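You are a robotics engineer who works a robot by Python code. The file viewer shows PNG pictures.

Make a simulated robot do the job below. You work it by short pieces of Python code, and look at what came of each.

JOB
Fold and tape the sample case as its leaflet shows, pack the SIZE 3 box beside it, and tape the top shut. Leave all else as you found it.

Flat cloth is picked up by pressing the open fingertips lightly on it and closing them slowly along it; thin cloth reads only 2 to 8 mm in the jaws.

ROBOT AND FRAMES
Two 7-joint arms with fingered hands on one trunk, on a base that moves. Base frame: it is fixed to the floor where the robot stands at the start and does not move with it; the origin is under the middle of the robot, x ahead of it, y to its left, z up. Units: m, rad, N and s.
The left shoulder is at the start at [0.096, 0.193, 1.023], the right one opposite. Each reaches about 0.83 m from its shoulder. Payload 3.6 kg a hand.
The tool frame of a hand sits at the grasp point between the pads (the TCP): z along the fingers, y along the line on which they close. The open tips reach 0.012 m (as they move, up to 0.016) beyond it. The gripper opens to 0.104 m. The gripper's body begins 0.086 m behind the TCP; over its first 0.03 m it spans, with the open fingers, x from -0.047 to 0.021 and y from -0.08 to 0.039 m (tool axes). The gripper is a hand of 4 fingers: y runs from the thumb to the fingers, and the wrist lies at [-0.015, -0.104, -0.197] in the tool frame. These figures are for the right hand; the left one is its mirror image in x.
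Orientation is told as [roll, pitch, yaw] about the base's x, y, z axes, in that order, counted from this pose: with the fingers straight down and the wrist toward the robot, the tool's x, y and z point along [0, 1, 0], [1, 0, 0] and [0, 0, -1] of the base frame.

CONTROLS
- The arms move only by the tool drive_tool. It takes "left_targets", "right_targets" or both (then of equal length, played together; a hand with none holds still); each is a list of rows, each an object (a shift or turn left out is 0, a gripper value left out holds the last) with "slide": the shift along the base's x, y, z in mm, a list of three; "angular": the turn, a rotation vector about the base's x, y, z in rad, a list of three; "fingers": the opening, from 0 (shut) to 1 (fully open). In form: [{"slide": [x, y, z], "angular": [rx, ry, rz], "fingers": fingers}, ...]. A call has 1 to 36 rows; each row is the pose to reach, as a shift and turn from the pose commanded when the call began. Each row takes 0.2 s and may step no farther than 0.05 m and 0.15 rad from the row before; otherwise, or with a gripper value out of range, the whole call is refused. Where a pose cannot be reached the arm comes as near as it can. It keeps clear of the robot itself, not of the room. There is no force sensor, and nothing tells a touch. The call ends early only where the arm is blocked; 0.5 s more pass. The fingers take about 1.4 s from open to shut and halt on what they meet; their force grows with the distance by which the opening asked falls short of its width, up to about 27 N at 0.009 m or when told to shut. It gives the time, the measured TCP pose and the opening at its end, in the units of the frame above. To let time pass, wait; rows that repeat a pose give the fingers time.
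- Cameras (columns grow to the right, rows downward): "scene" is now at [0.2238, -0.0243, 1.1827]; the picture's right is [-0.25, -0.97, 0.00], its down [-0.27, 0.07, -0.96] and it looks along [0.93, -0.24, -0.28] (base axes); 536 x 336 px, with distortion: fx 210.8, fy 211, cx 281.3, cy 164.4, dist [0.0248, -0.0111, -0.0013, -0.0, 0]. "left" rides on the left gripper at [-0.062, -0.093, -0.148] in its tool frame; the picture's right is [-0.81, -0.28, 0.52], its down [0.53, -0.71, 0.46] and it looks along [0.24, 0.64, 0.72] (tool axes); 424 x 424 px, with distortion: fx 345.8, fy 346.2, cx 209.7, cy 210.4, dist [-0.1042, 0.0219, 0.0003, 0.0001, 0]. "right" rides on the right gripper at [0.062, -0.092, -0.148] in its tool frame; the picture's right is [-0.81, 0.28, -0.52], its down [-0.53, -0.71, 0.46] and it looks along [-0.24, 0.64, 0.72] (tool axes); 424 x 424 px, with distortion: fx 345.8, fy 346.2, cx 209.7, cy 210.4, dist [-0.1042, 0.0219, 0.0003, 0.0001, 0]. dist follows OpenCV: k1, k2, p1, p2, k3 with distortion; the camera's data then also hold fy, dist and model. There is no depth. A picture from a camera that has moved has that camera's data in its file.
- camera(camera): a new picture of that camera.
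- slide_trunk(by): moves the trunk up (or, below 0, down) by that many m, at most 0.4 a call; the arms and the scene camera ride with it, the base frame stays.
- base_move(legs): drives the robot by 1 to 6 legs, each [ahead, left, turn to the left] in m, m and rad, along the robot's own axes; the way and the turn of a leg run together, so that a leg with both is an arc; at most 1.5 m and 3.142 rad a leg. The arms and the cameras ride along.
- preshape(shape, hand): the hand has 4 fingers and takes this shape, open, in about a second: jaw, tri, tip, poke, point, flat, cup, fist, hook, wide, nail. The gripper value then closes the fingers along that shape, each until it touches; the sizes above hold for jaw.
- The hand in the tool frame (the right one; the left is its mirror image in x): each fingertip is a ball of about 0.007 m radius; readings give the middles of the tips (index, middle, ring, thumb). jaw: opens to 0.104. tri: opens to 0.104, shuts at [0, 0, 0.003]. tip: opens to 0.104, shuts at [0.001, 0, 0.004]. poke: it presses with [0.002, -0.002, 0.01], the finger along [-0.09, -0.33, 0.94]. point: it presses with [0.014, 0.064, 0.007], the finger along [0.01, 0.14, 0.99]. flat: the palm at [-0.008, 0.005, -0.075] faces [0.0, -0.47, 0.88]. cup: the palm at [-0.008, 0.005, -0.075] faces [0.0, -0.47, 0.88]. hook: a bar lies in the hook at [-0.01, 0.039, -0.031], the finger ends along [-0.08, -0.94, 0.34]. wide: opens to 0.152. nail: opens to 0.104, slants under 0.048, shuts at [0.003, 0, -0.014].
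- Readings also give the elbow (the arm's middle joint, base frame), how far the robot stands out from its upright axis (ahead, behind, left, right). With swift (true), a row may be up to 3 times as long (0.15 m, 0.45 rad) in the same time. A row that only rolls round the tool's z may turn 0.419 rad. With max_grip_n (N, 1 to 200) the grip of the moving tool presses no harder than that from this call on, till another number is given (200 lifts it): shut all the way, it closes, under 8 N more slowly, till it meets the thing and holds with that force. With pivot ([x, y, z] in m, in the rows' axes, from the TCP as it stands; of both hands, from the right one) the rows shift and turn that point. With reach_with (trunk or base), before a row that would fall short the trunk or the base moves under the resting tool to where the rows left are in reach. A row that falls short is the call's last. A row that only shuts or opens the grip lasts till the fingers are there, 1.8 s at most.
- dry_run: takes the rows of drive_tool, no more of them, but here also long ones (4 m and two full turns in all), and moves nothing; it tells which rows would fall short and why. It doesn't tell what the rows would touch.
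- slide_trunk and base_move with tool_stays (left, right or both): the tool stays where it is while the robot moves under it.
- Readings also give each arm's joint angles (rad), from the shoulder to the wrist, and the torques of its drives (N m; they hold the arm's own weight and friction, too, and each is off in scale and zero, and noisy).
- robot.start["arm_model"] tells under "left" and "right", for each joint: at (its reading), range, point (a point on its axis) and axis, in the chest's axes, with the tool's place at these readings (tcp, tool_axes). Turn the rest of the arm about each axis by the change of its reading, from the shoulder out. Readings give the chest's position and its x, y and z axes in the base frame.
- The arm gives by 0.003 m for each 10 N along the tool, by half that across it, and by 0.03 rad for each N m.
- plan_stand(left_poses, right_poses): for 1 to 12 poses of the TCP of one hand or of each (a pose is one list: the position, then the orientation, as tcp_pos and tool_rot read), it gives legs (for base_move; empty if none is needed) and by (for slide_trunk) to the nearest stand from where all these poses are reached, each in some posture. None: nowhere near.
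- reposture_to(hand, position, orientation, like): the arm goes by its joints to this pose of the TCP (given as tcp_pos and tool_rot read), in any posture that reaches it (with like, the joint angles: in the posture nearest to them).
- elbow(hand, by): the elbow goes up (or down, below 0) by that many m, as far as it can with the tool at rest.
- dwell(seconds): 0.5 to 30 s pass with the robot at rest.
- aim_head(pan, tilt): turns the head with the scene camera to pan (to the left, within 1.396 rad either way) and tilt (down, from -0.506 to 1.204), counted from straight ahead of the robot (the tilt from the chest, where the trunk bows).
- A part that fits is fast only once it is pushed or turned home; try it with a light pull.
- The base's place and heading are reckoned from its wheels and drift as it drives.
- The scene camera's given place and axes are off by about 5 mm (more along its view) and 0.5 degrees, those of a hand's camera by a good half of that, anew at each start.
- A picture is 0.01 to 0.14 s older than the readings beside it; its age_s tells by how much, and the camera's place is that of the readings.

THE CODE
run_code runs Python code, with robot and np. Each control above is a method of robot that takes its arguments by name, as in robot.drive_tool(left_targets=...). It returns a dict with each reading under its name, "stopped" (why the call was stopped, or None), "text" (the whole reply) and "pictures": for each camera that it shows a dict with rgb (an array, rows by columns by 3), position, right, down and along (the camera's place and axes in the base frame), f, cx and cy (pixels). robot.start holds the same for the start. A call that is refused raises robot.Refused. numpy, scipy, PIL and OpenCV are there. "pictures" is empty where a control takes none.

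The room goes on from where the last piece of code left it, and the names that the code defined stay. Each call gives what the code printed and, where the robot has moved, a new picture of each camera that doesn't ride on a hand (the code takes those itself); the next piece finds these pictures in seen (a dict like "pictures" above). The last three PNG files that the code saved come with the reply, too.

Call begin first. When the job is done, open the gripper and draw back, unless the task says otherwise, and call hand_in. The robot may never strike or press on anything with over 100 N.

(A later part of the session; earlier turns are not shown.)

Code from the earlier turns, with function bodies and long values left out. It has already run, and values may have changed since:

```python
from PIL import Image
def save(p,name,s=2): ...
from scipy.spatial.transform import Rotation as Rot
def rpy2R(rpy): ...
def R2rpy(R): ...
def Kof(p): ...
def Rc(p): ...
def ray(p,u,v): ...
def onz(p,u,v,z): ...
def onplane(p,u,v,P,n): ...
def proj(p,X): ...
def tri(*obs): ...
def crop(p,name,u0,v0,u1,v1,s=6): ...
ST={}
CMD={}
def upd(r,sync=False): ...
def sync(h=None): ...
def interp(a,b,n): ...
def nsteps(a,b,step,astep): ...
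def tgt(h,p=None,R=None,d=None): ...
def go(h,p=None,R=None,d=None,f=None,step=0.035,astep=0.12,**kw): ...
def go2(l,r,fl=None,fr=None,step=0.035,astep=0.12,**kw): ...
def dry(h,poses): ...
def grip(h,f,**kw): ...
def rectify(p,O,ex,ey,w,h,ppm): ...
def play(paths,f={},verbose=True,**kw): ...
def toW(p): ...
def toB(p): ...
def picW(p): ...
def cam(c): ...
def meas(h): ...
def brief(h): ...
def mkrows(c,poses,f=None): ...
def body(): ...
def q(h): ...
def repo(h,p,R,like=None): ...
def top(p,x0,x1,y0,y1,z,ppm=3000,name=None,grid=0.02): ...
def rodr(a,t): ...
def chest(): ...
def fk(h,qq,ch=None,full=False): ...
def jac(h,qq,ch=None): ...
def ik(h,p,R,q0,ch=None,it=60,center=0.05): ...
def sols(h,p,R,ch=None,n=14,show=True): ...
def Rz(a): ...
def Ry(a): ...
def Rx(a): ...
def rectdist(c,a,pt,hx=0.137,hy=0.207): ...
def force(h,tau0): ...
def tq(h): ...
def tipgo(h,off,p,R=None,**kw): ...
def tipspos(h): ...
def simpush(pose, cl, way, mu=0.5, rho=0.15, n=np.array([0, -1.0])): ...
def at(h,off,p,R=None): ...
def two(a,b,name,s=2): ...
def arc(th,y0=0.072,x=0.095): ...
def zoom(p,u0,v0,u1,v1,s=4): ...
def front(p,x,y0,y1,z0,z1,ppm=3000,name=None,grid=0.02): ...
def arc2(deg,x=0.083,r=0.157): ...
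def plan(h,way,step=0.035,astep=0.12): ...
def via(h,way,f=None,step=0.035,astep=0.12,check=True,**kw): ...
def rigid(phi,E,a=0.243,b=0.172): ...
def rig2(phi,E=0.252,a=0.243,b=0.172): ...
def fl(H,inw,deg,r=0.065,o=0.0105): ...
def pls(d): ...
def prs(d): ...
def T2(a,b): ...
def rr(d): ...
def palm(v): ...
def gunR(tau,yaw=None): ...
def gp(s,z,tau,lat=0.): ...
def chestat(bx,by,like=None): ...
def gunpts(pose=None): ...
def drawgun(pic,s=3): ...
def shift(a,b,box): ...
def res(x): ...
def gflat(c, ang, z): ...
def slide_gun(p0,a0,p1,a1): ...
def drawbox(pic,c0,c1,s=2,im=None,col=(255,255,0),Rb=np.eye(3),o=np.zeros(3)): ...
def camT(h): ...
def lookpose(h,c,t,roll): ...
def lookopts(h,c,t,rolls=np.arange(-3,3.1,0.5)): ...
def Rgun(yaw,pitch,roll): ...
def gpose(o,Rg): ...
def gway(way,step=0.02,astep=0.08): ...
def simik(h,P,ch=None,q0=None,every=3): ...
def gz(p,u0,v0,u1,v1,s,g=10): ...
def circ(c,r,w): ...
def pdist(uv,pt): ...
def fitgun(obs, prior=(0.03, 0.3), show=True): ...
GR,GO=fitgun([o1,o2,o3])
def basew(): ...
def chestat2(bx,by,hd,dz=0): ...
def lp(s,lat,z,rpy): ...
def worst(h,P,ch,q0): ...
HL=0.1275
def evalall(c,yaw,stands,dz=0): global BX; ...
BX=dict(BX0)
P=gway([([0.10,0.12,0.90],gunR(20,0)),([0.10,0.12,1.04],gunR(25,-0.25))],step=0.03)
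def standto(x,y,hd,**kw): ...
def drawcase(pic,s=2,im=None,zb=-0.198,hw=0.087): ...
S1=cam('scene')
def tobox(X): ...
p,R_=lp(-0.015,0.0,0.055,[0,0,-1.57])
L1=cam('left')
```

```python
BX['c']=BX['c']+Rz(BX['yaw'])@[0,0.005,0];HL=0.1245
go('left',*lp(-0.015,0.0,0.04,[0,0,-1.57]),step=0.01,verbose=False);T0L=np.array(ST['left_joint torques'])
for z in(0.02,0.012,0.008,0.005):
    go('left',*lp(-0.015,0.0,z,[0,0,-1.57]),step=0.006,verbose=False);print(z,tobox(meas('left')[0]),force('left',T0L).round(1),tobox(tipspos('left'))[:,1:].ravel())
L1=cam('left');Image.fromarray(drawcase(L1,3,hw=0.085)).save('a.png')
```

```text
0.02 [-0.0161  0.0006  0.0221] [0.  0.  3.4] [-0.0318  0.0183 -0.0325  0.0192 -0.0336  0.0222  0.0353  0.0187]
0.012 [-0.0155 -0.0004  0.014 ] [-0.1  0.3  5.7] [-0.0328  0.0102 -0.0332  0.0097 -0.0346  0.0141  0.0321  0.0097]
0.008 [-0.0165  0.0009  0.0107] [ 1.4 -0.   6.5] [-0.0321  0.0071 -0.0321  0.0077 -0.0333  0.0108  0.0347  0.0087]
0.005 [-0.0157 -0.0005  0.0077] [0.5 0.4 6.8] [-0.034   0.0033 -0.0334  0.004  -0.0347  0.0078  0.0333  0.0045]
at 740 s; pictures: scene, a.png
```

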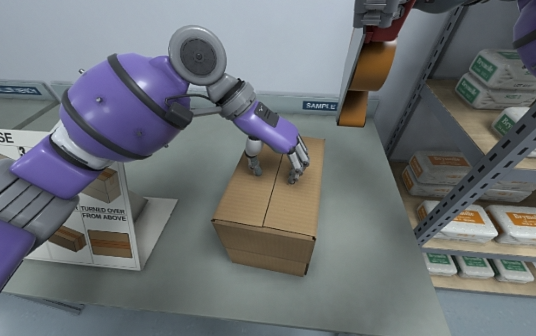

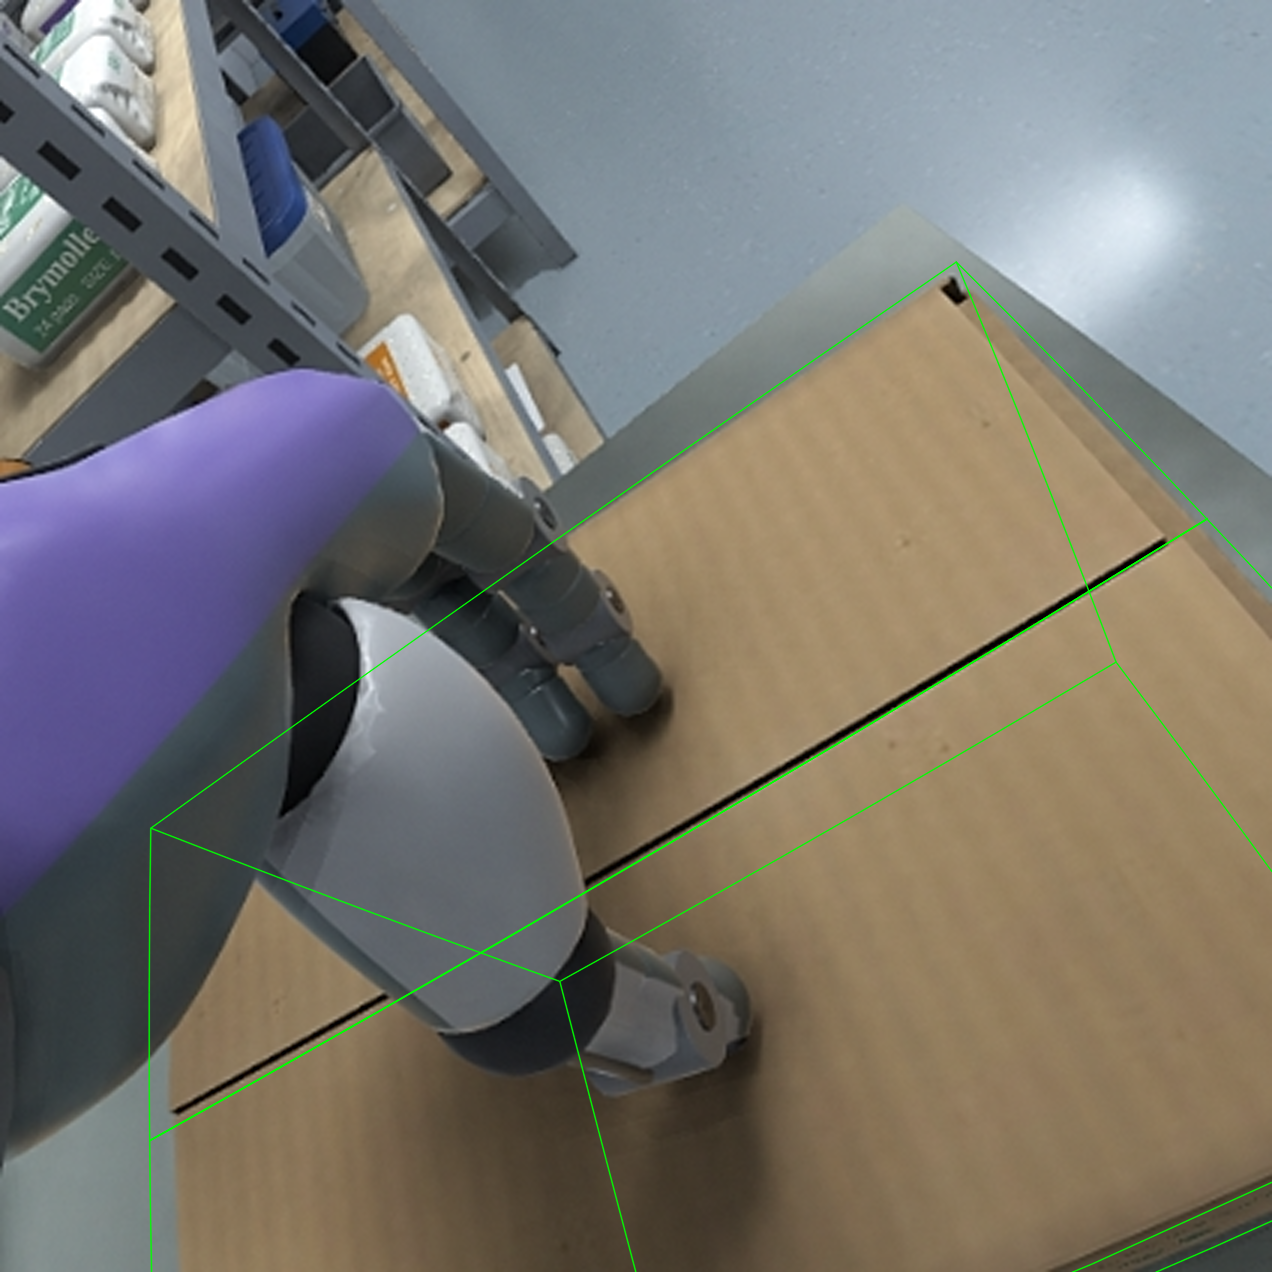

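```python
for z in(0.002,-0.001):
    go('left',*lp(-0.015,0.0,z,[0,0,-1.57]),step=0.003,verbose=False);print(z,tobox(meas('left')[0]),force('left',T0L).round(1),tobox(tipspos('left'))[:,1:].ravel())
L1=cam('left');Image.fromarray(drawcase(L1,3,hw=0.085)).save('a.png');S1=cam('scene');Image.fromarray(zoom(S1,200,120,340,290,7)).save('b.png')
```

```text
0.002 [-0.0167  0.0007  0.0066] [ 1.5 -0.5 10.2] [-0.0328  0.0022 -0.0322  0.003  -0.0335  0.0068  0.0344  0.0038]
-0.001 [-0.0151 -0.0003  0.0076] [ 1.5 -0.8 15.9] [-0.0323  0.0037 -0.0333  0.0042 -0.0345  0.0081  0.0334  0.0046]
at 741 s; pictures: scene, a.png, b.png
```

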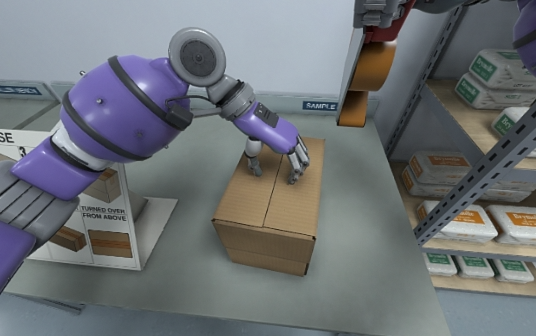

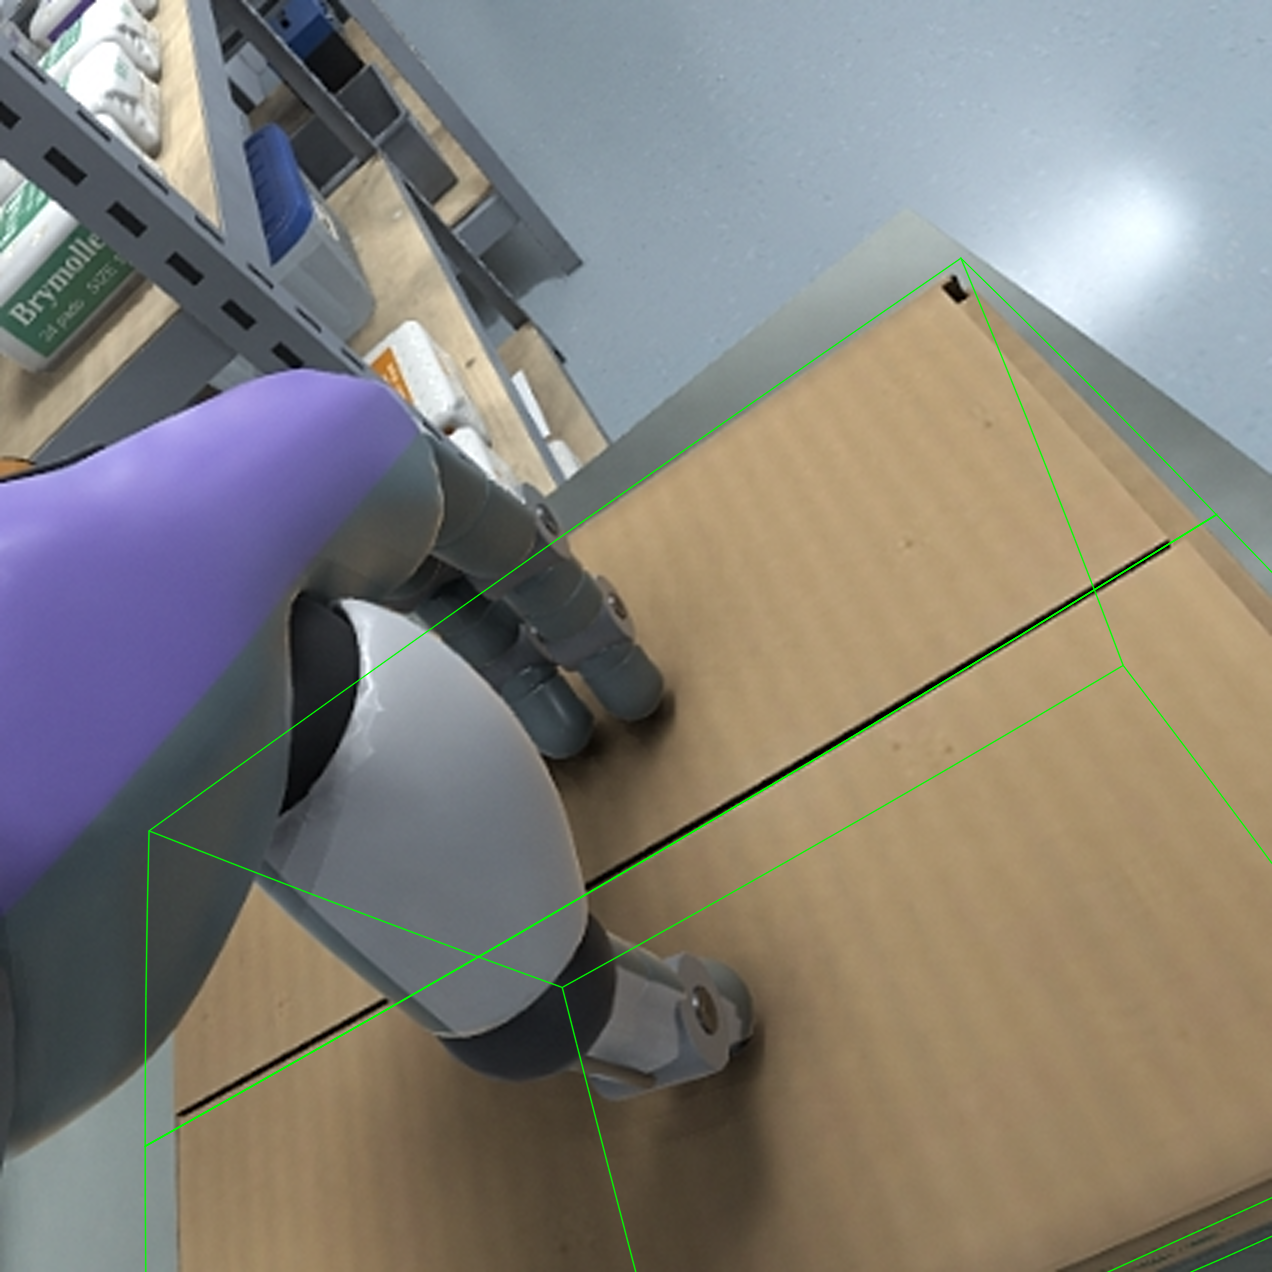

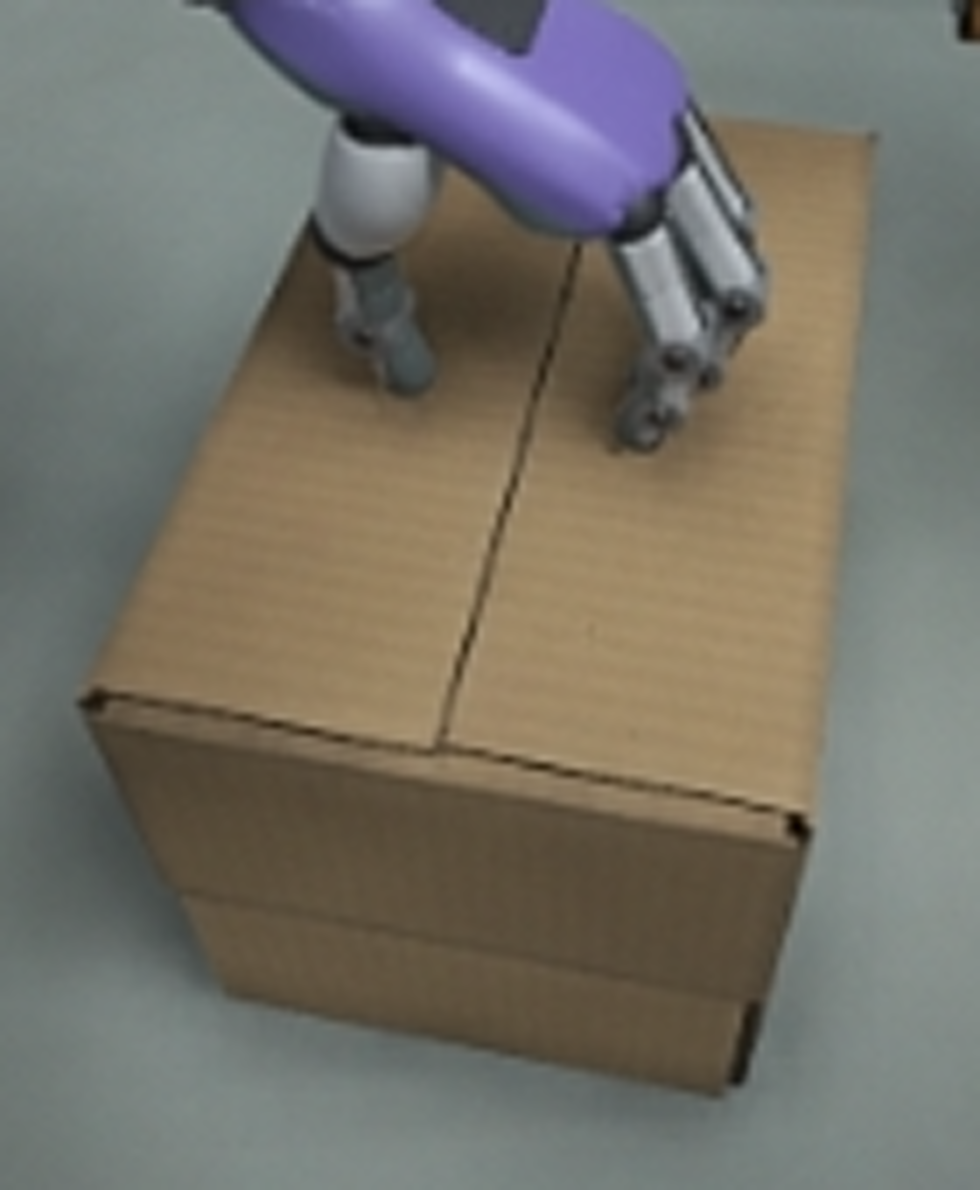

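```python
A=onz(L1,178/3-.33,1114/3-.33,0.9745);B=onz(L1,1168/3-.33,543/3-.33,0.9745);print(A,B,np.linalg.norm(A-B),tobox(A),tobox(B),tobox(onz(L1,1205/3-.33,524/3-.33,0.971)))
BX=dict(c=(A+B)/2,yaw=float(np.arctan2(*(A-B)[1::-1])));print(BX,tobox(CMD['left'][0]))
def bo(s,z,tau,lat=0.): return lp(s,lat,z,[0,0,0])[0],gunR(tau)
P=gway([bo(HL+0.03,0.04,10,-0.04),bo(HL+0.03,0.025,0)],step=0.03)
print(dry('right',P)[:100]);simik('right',P)
```

```text
[0.3258 0.3254 0.9745] [0.093  0.3493 0.9745] 0.23411242428147788 [ 0.1173 -0.005  -0.0035] [-0.1168 -0.0022 -0.0035] [-0.1241 -0.0036 -0.007 ]
{'c': array([0.2094, 0.3374, 0.9745]), 'yaw': -0.10202564815980417} [-0.0153  0.0034  0.0025]
every row is in reach
right fingertips at the last pose, as now bent (base frame): [[1.207, -0.333, 
0 [ 1.52  0.71 -0.31  1.62  2.26 -1.51  0.81] 0.0 0.5 el [ 0.14 -0.03  1.08] wr [0.32 0.07 1.28]
3 [ 1.67  0.48 -0.41  1.21  2.12 -1.51  0.8 ] 0.0 0.49 el [0.17 0.04 1.09] wr [0.4  0.13 1.25]
6 [ 1.77  0.32 -0.41  0.85  2.08 -1.57  0.76] 0.0 0.44 el [0.18 0.09 1.12] wr [0.44 0.17 1.23]
at 741 s; pictures: scene
```

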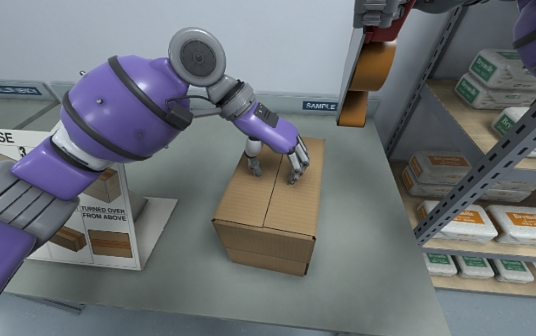

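```python
play({'right':P});q('right');print(ST['right_opening'],force('left',T0L))
L1=cam('left');S1=cam('scene');PO=meas('right')
Image.fromarray(np.hstack([drawcase(L1,2,drawgun(L1,2),hw=0.085),drawcase(S1,4,drawgun(S1,4),hw=0.085)[0:848,200*4:400*4]])).save('a.png')
```

```text
right: p=[0.3428 0.368  1.2443] rpy=[1.715 0.248 0.975] open=0.0011 err=[-2.2  0.1  1.5] aerr=[ 0.    -0.003 -0.   ]
right [1.88, 0.469, -0.852, 0.874, 2.484, -1.415, 0.654] [20.76, 0.92, 6.47, 3.46, 1.44, 0.7, -0.24]
0.0011 [ 2.384  -0.8949 15.7483]
at 743 s; pictures: scene, a.png
```

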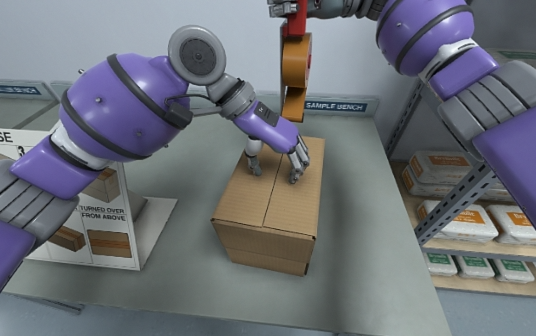

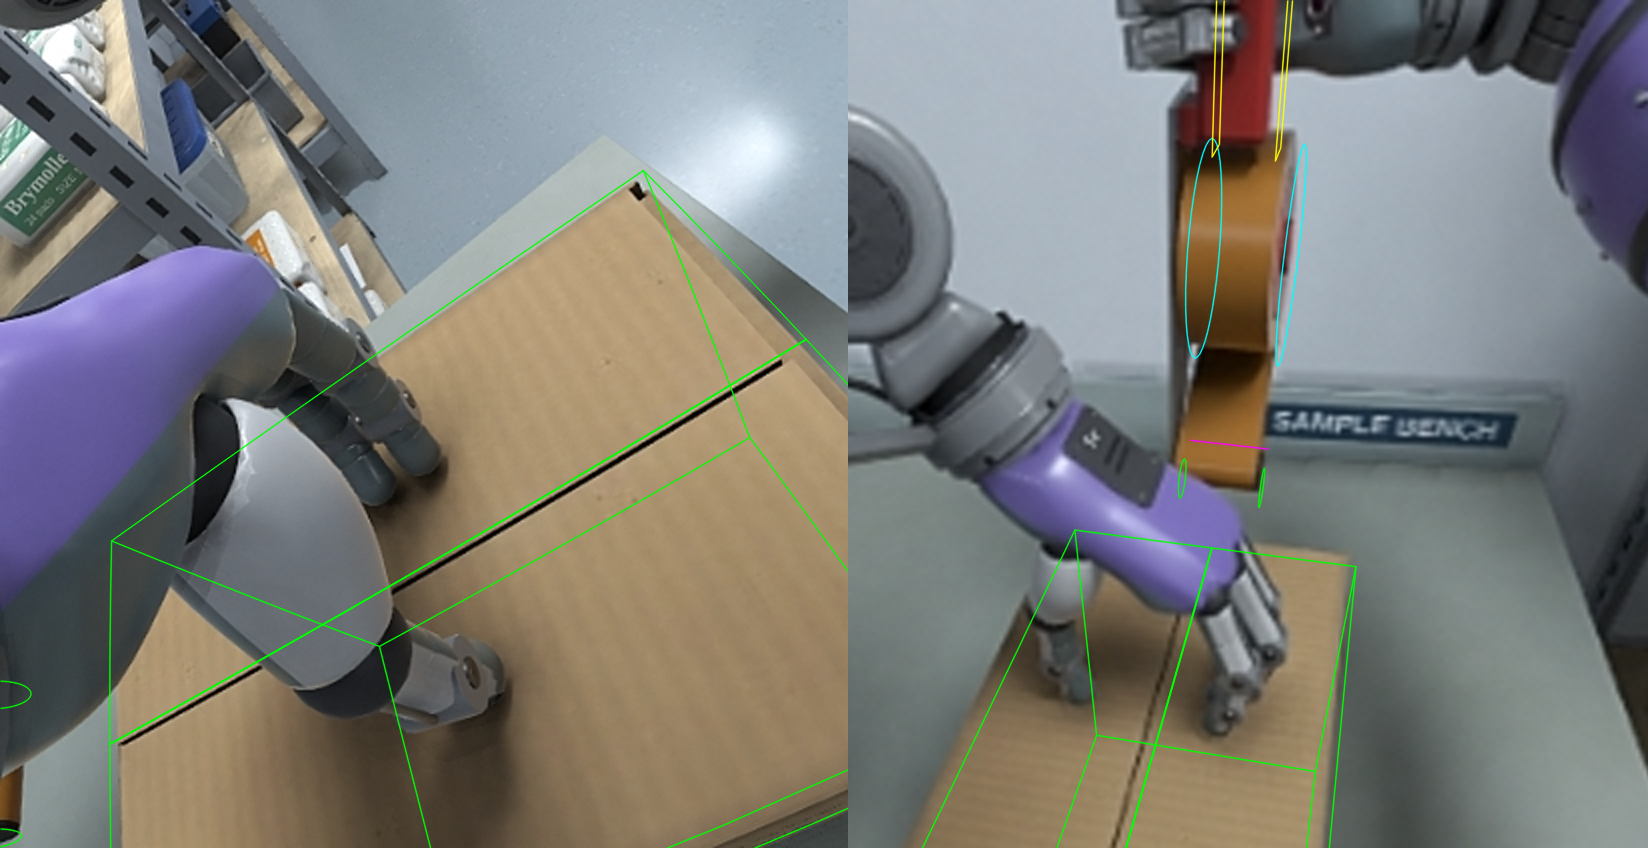

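```python
play({'right':gway([bo(HL+0.0115+0.004,0.012,0)],step=0.01)})
L1=cam('left');S1=cam('scene');PO=meas('right');print(tobox(gunpts()[0]))
a=drawcase(L1,8,drawgun(L1,8),hw=0.085)[290*8:424*8,0:110*8];b=gz(L1,0,290,110,424,8)
Image.fromarray(np.hstack([a,b])).save('a.png')
```

```text
right: p=[0.3313 0.368  1.2305] rpy=[1.716 0.249 0.973] open=0.0011 err=[ 0.8 -1.4  0.7] aerr=[ 0.    -0.002 -0.002]
[ 0.1413 -0.0012  0.0127]
at 744 s; pictures: scene, a.png
```

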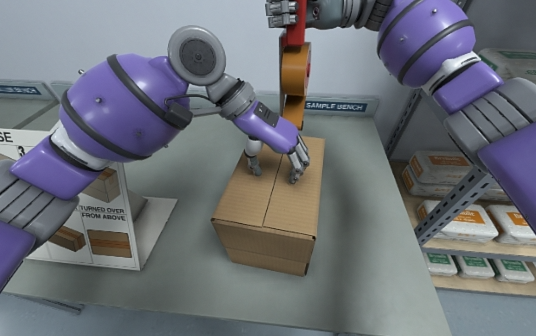

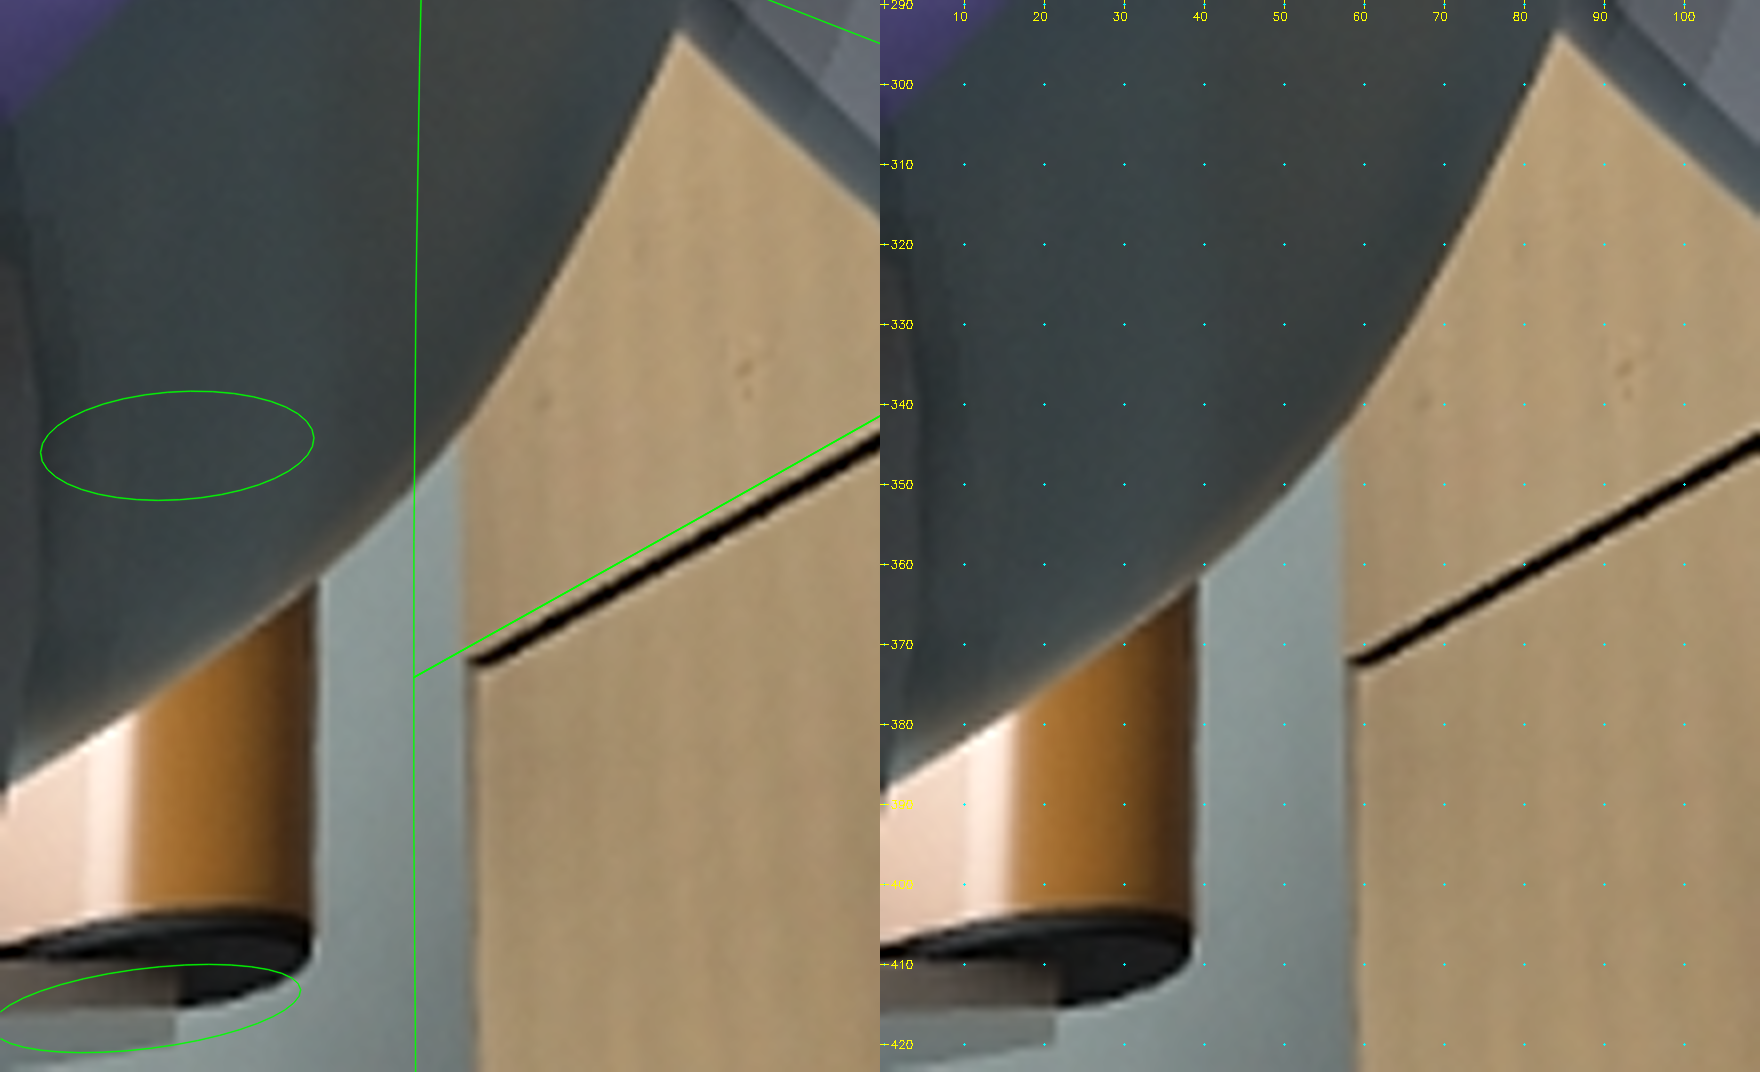

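```python
GO=GO+GR@[0,0,0.003]
play({'right':gway([bo(HL+0.0115+0.012,0.0,0),bo(HL+0.0115+0.012,-0.05,0)],step=0.012)},verbose=False)
go('right',*gp(HL+0.0115+0.007,-0.05,0),verbose=False);T0R=np.array(ST['right_joint torques']);R0=cam('right');q('right')
def rep(tag=''):
    o,Rg=gunpts();print(tag,'roller',(tobox(o)*1000).round(1),'FR',(force('right',T0R)@Rz(BX['yaw'])).round(1),'FL',(force('left',T0L)@Rz(BX['yaw'])).round(1),'open',ST['right_opening'],'tips',(palm(ST['right_fingertips'])[:3,1:]*1000).round(1).ravel())
for d in(0.003,0.0,-0.003,-0.006):
    go('right',*gp(HL+0.0115+d,-0.05,0),verbose=False);rep(d)
L1=cam('left');S1=cam('scene');R1=cam('right')
Image.fromarray(np.hstack([drawgun(L1,2),drawgun(S1,4)[0:848,200*4:400*4]])).save('a.png');two(R0,R1,'b.png')
```

```text
right [1.702, 0.503, -0.838, 0.986, 2.466, -1.358, 0.557] [20.52, 1.2, 6.87, 3.33, 1.48, 0.45, -0.2]
Traceback (most recent call last):
  File "code129", line 5, in rep
    o,Rg=gunpts();print(tag,'roller',(tobox(o)*1000).round(1),'FR',(force('right',T0R)@Rz(BX['yaw'])).round(1),'FL',(force('left',T0L)@Rz(BX['yaw'])).round(1),'open',ST['right_opening'],'tips',(palm(ST['right_fingertips'])[:3,1:]*1000).round(1).ravel())
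         ~~~~~~^^
  File "code85", line 6, in gunpts
    p,R=pose or meas('right');Rg=R@GR;o=p+R@GO;return o,Rg
                ~~~~^^^^^^^^^
  File "code10", line 12, in meas
    def meas(h): return toW(ST[h+'_tcp_pos']), WR.T@rpy2R(ST[h+'_tool_rot'])
                                                    ~~~~~^^^^^^^^^^^^^^^^^^^
  File "code3", line 5, in rpy2R
    def rpy2R(rpy): return Rot.from_euler('xyz',rpy).as_matrix()@R0
                           ~~~~~~~~~~~~~~~~~~~~~~~~~~~~~~~~~~~~~^~~
ValueError: matmul: Input operand 1 does not have enough dimensions (has 0, gufunc core with signature (n?,k),(k,m?)->(n?,m?) requires 1)
at 747 s; pictures: scene
```

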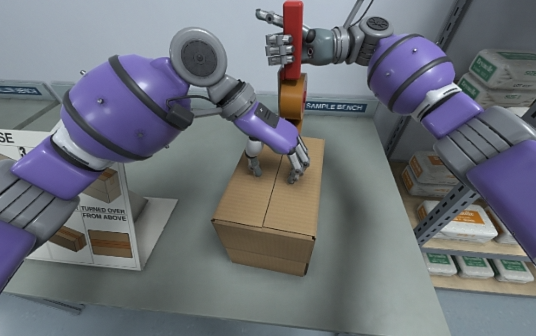

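```python
PR0=R0;R0=np.array([[0,1,0],[1,0,0],[0,0,-1.]]).T
rep(0.003)
for d in(0.0,-0.003,-0.006):
    go('right',*gp(HL+0.0115+d,-0.05,0),verbose=False);rep(d)
L1=cam('left');S1=cam('scene');R1=cam('right')
Image.fromarray(np.hstack([drawgun(L1,2),drawgun(S1,4)[0:848,200*4:400*4]])).save('a.png');two(PR0,R1,'b.png')
```

```text
0.003 roller [138.7   0.9 -49.7] FR [-0.2  0.6  0.2] FL [ 1.6  0.1 15.8] open 0.0011 tips [-3.8 32.6 -5.8 28.  -3.2 23.7]
0.0 roller [136.7   1.  -48.7] FR [ 0.7 -0.4 -0.3] FL [ 1.6 -0.1 15.7] open 0.0011 tips [-3.8 32.6 -5.8 28.  -3.2 23.7]
-0.003 roller [134.9  -0.1 -50.6] FR [ 0.6  0.9 -0.1] FL [ 1.5 -0.8 14.6] open 0.0011 tips [-3.8 32.6 -5.8 28.  -4.1 22.7]
-0.006 roller [134.1  -0.1 -49.9] FR [ 1.  -0.7 -0.4] FL [ 1.3 -0.2 15.4] open 0.0011 tips [-3.8 32.6 -5.8 28.  -4.1 22.7]
at 749 s; pictures: scene, a.png, b.png
```

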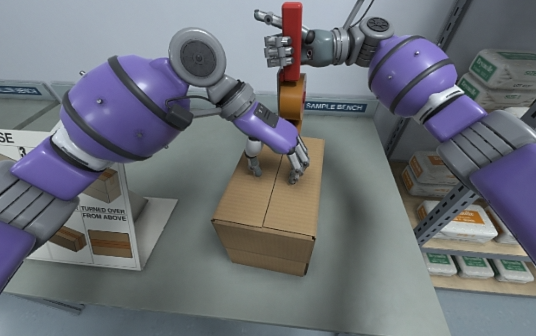

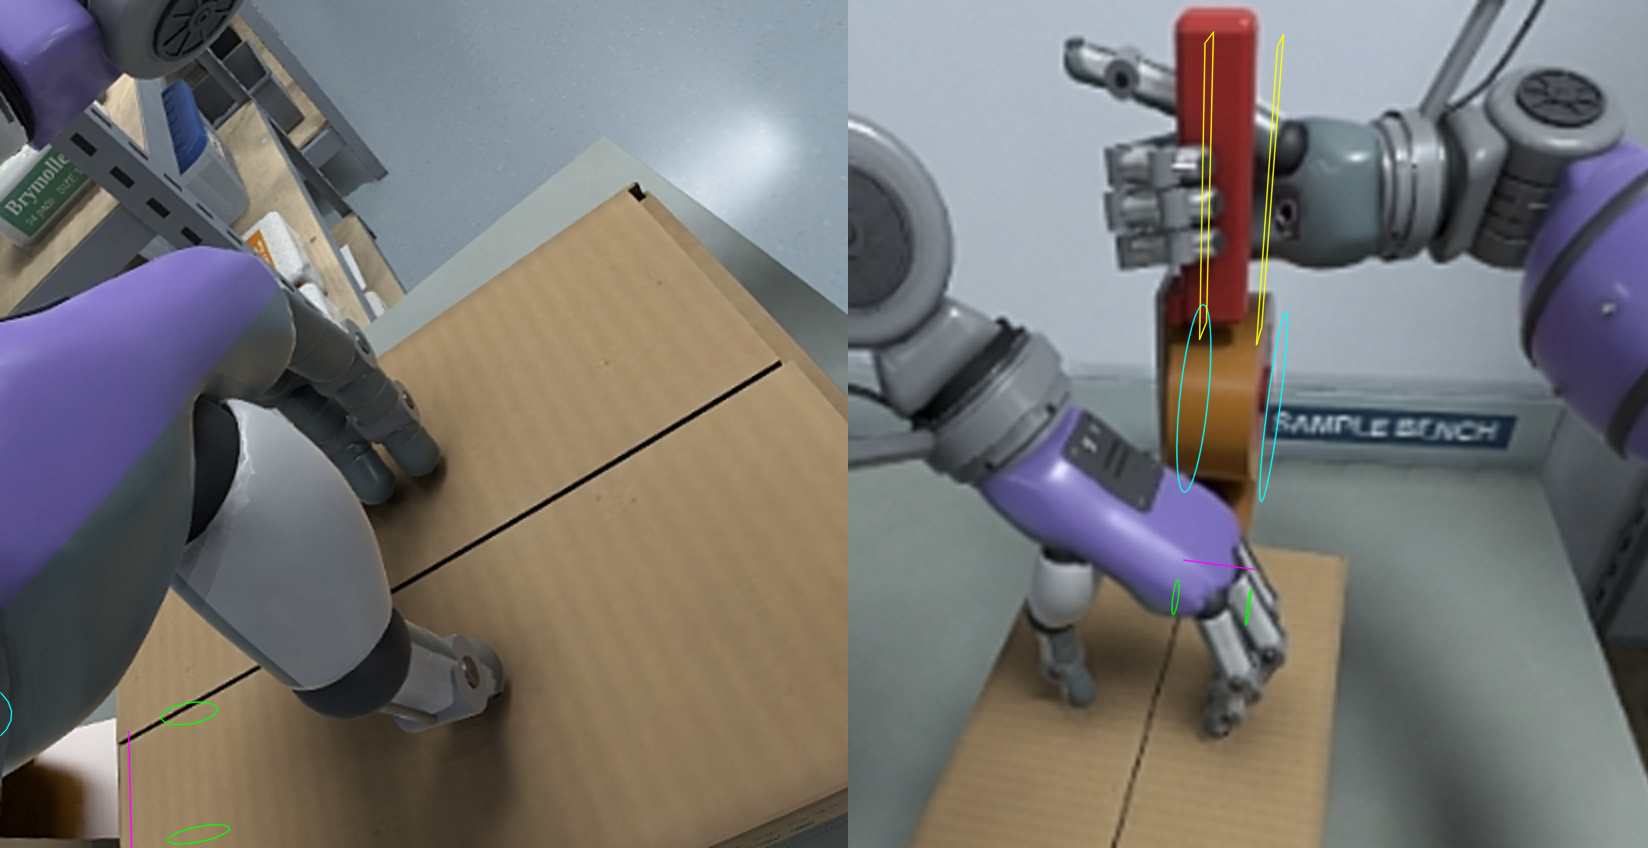

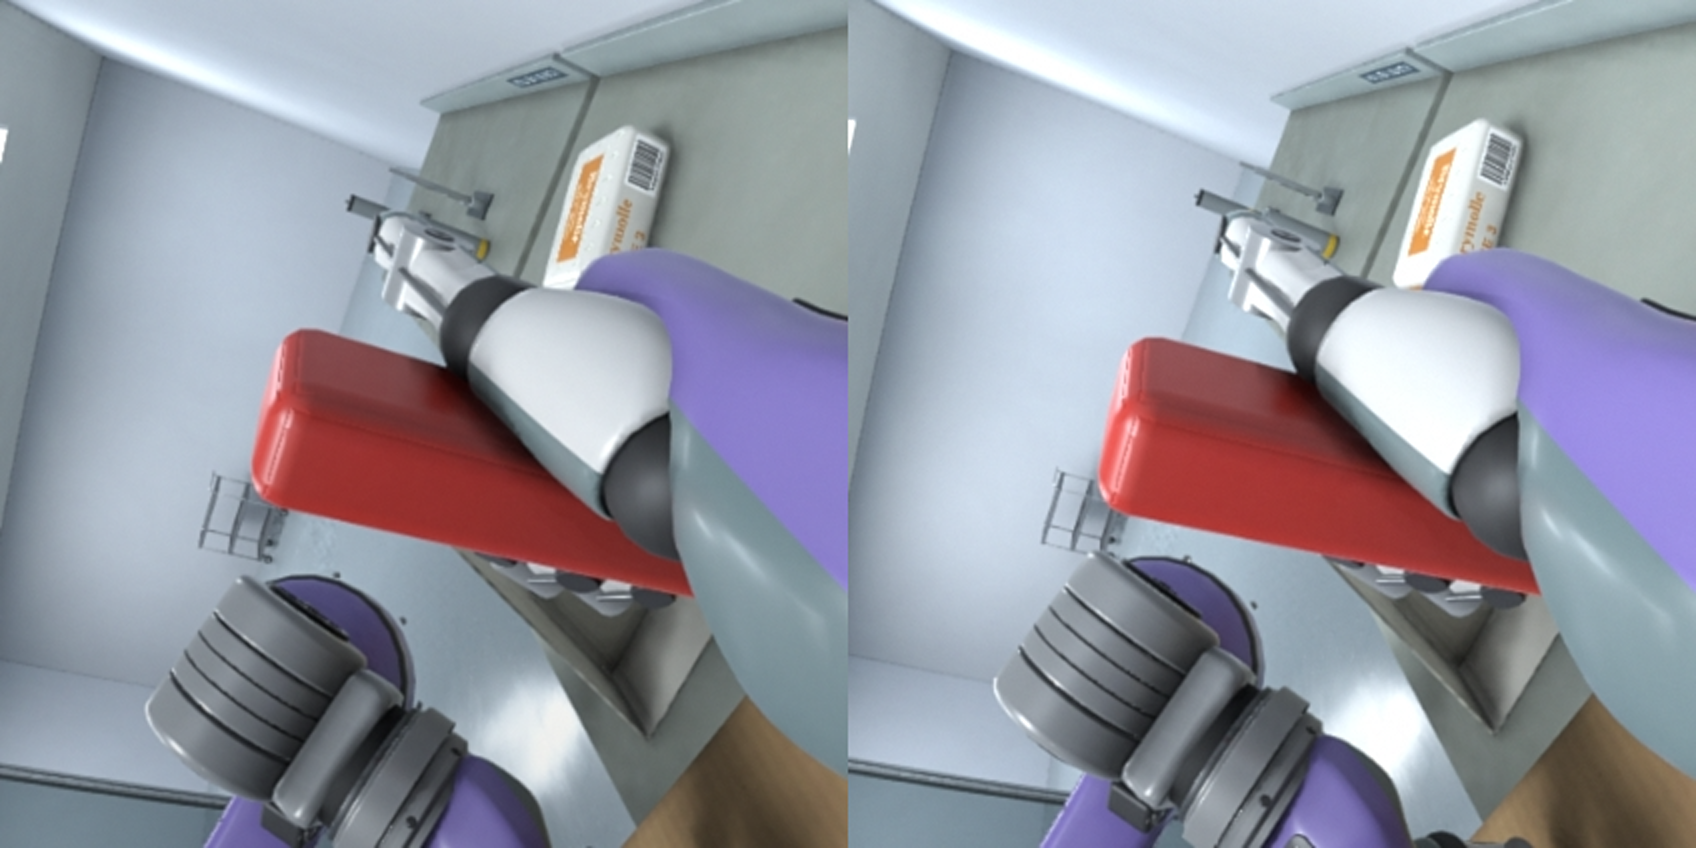

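```python
for d in(-0.010,-0.014):
    go('right',*gp(HL+0.0115+d,-0.05,0),verbose=False);rep(d);print(brief('right'))
upd(robot.dwell(seconds=0.5));rep()
L1=cam('left');S1=cam('scene');R1=cam('right')
Image.fromarray(np.hstack([drawgun(L1,2),drawgun(S1,4)[0:848,200*4:400*4]])).save('a.png');two(PR0,R1,'b.png')
```

```text
-0.01 roller [130.4   1.2 -48.2] FR [ 2.2 -0.3 -0.7] FL [ 1.2 -0.8 15. ] open 0.0011 tips [-3.8 32.6 -5.8 28.  -4.1 22.7]
right: p=[0.3157 0.3748 1.1691] rpy=[1.697 0.238 0.971] open=0.0011 err=[-1.3  1.   1.3] aerr=[-0.001 -0.024  0.   ]
-0.014 roller [129.5   1.3 -50.2] FR [ 2.4  0.3 -1.3] FL [ 0.4 -0.3 15.5] open 0.0011 tips [-5.6 33.8 -5.8 28.  -4.1 22.7]
right: p=[0.3123 0.375  1.1668] rpy=[1.688 0.232 0.969] open=0.0011 err=[-0.7  0.8 -1. ] aerr=[-0.001 -0.034  0.   ]
 roller [130.    1.3 -50.1] FR [ 1.9  0.5 -1.4] FL [ 0.4  0.3 16. ] open 0.0011 tips [-5.6 33.8 -5.8 28.  -3.9 23.1]
at 751 s; pictures: scene, a.png, b.png
```

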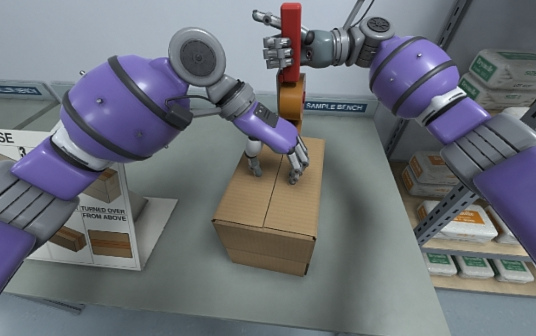

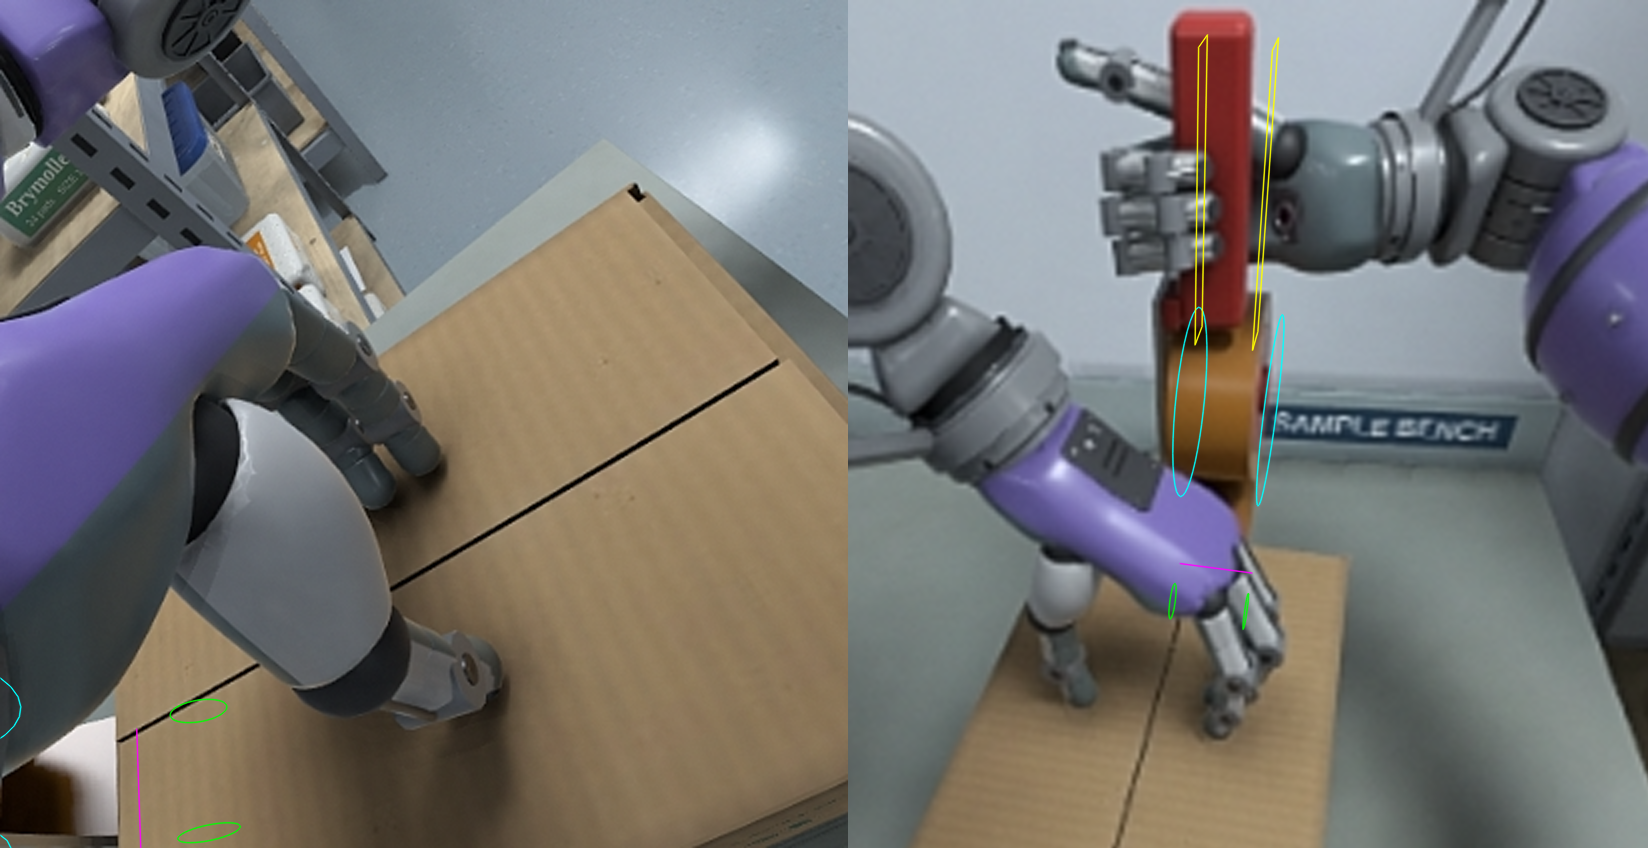

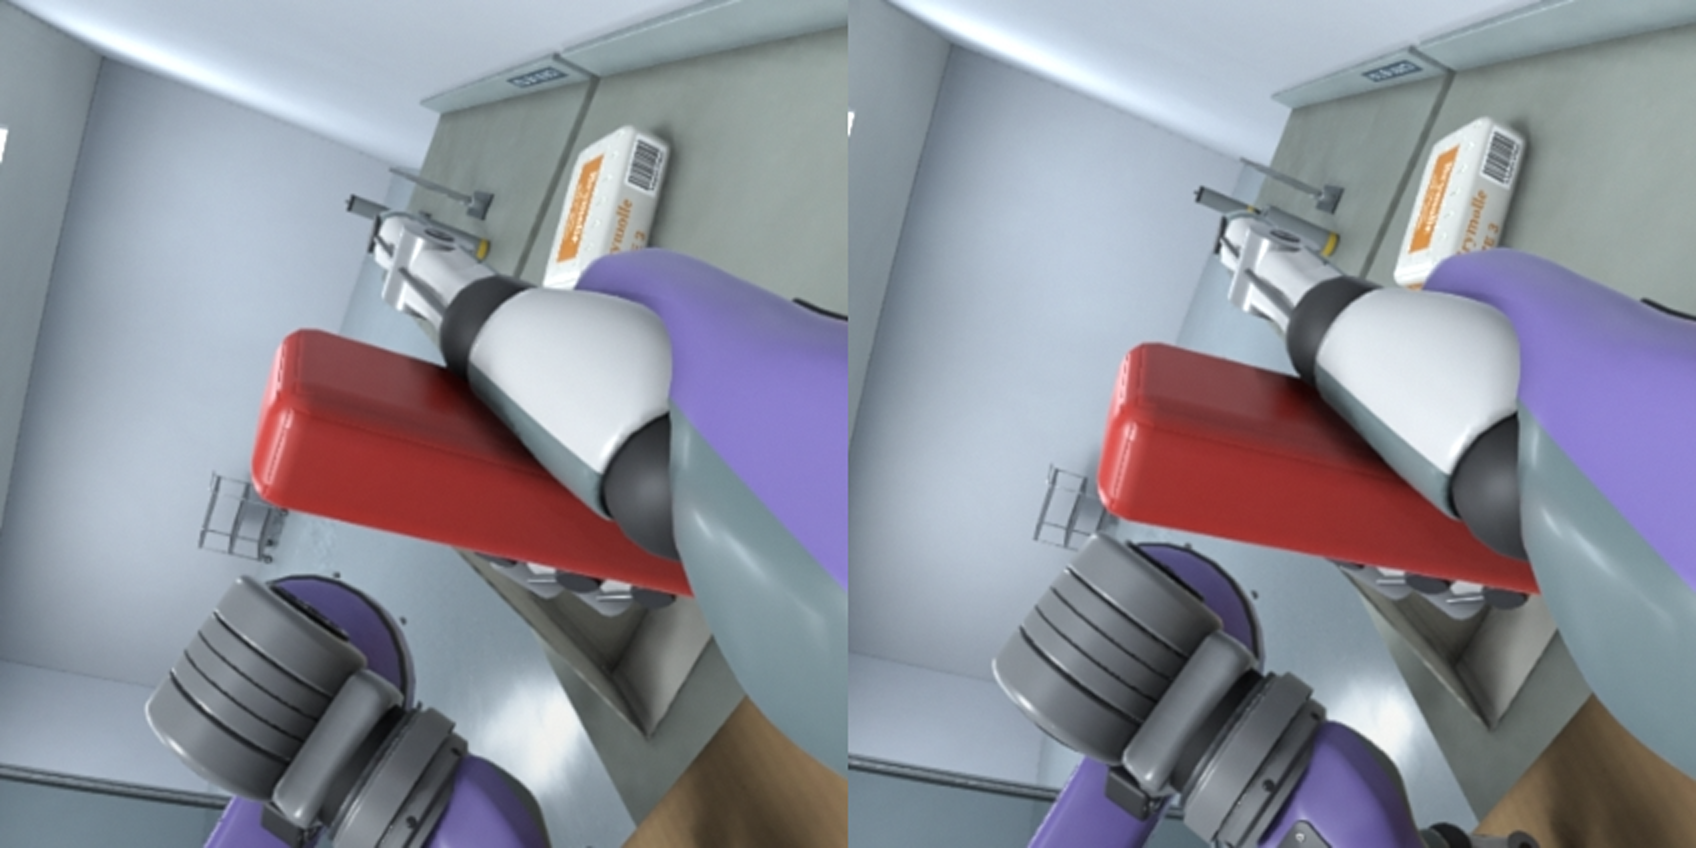

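```python
def forceat(h,tau0,X):
    pp,RR,pts,axs=fk(h,np.array(ST[h+'_joint angles']),chest(),True);J=np.cross(axs,X-pts);d=np.array(ST[h+'_joint torques'])-np.array(tau0)
    w=np.array([1,1,1,1.3,4,4,4.]);return -np.linalg.lstsq(J*w[:,None],d*w,rcond=None)[0]
def rep(tag=''):
    o,Rg=gunpts();e=Rz(BX['yaw']);ae=Rot.from_matrix(meas('right')[1]@CMD['right'][1].T).as_rotvec()@e
    print(tag,'roller',(tobox(o)*1000).round(1),'FR',(forceat('right',T0R,o)@e).round(1),'aerr',ae.round(3),'FL',(force('left',T0L)@e).round(1),'open',ST['right_opening'],'tips',(palm(ST['right_fingertips'])[:3,1:]*1000).round(1).ravel())
def run(way,step=0.006,astep=0.04,**kw): return play({'right':gway([bo(*w) for w in way],step=step,astep=astep)},verbose=False,**kw)
rep()
for z in(-0.04,-0.025,-0.012):
    run([(HL+0.0115-0.014,z,0)],step=0.004);rep(z)
L1=cam('left');S1=cam('scene')
Image.fromarray(np.hstack([gz(L1,0,290,110,424,7),zoom(S1,250,40,350,174,7)])).save('a.png')
```

```text
roller [130.    1.3 -50.1] FR [ 3.9 -0.1  0.5] aerr [ 0.001 -0.035  0.005] FL [ 0.4  0.3 16. ] open 0.0011 tips [-5.6 33.8 -5.8 28.  -3.9 23.1]
-0.04 roller [130.4   1.1 -40.5] FR [ 3.8 -0.4 -0. ] aerr [-0.001 -0.034  0.001] FL [ 0.4  0.2 15.5] open 0.0011 tips [-5.6 33.8 -5.8 28.  -3.9 23.1]
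-0.025 roller [129.2   0.7 -24.9] FR [ 3.6  0.1 -0. ] aerr [-0.    -0.035  0.003] FL [ 1.  -0.4 15.3] open 0.0011 tips [-5.6 33.8 -5.8 28.  -3.9 23.1]
-0.012 roller [130.1  -1.  -12.4] FR [ 3.7 -0.  -0.3] aerr [-0.001 -0.034  0.003] FL [ 0.3  0.8 16.3] open 0.0011 tips [-5.6 33.8 -5.8 28.  -3.9 23.1]
at 755 s; pictures: scene, a.png
```

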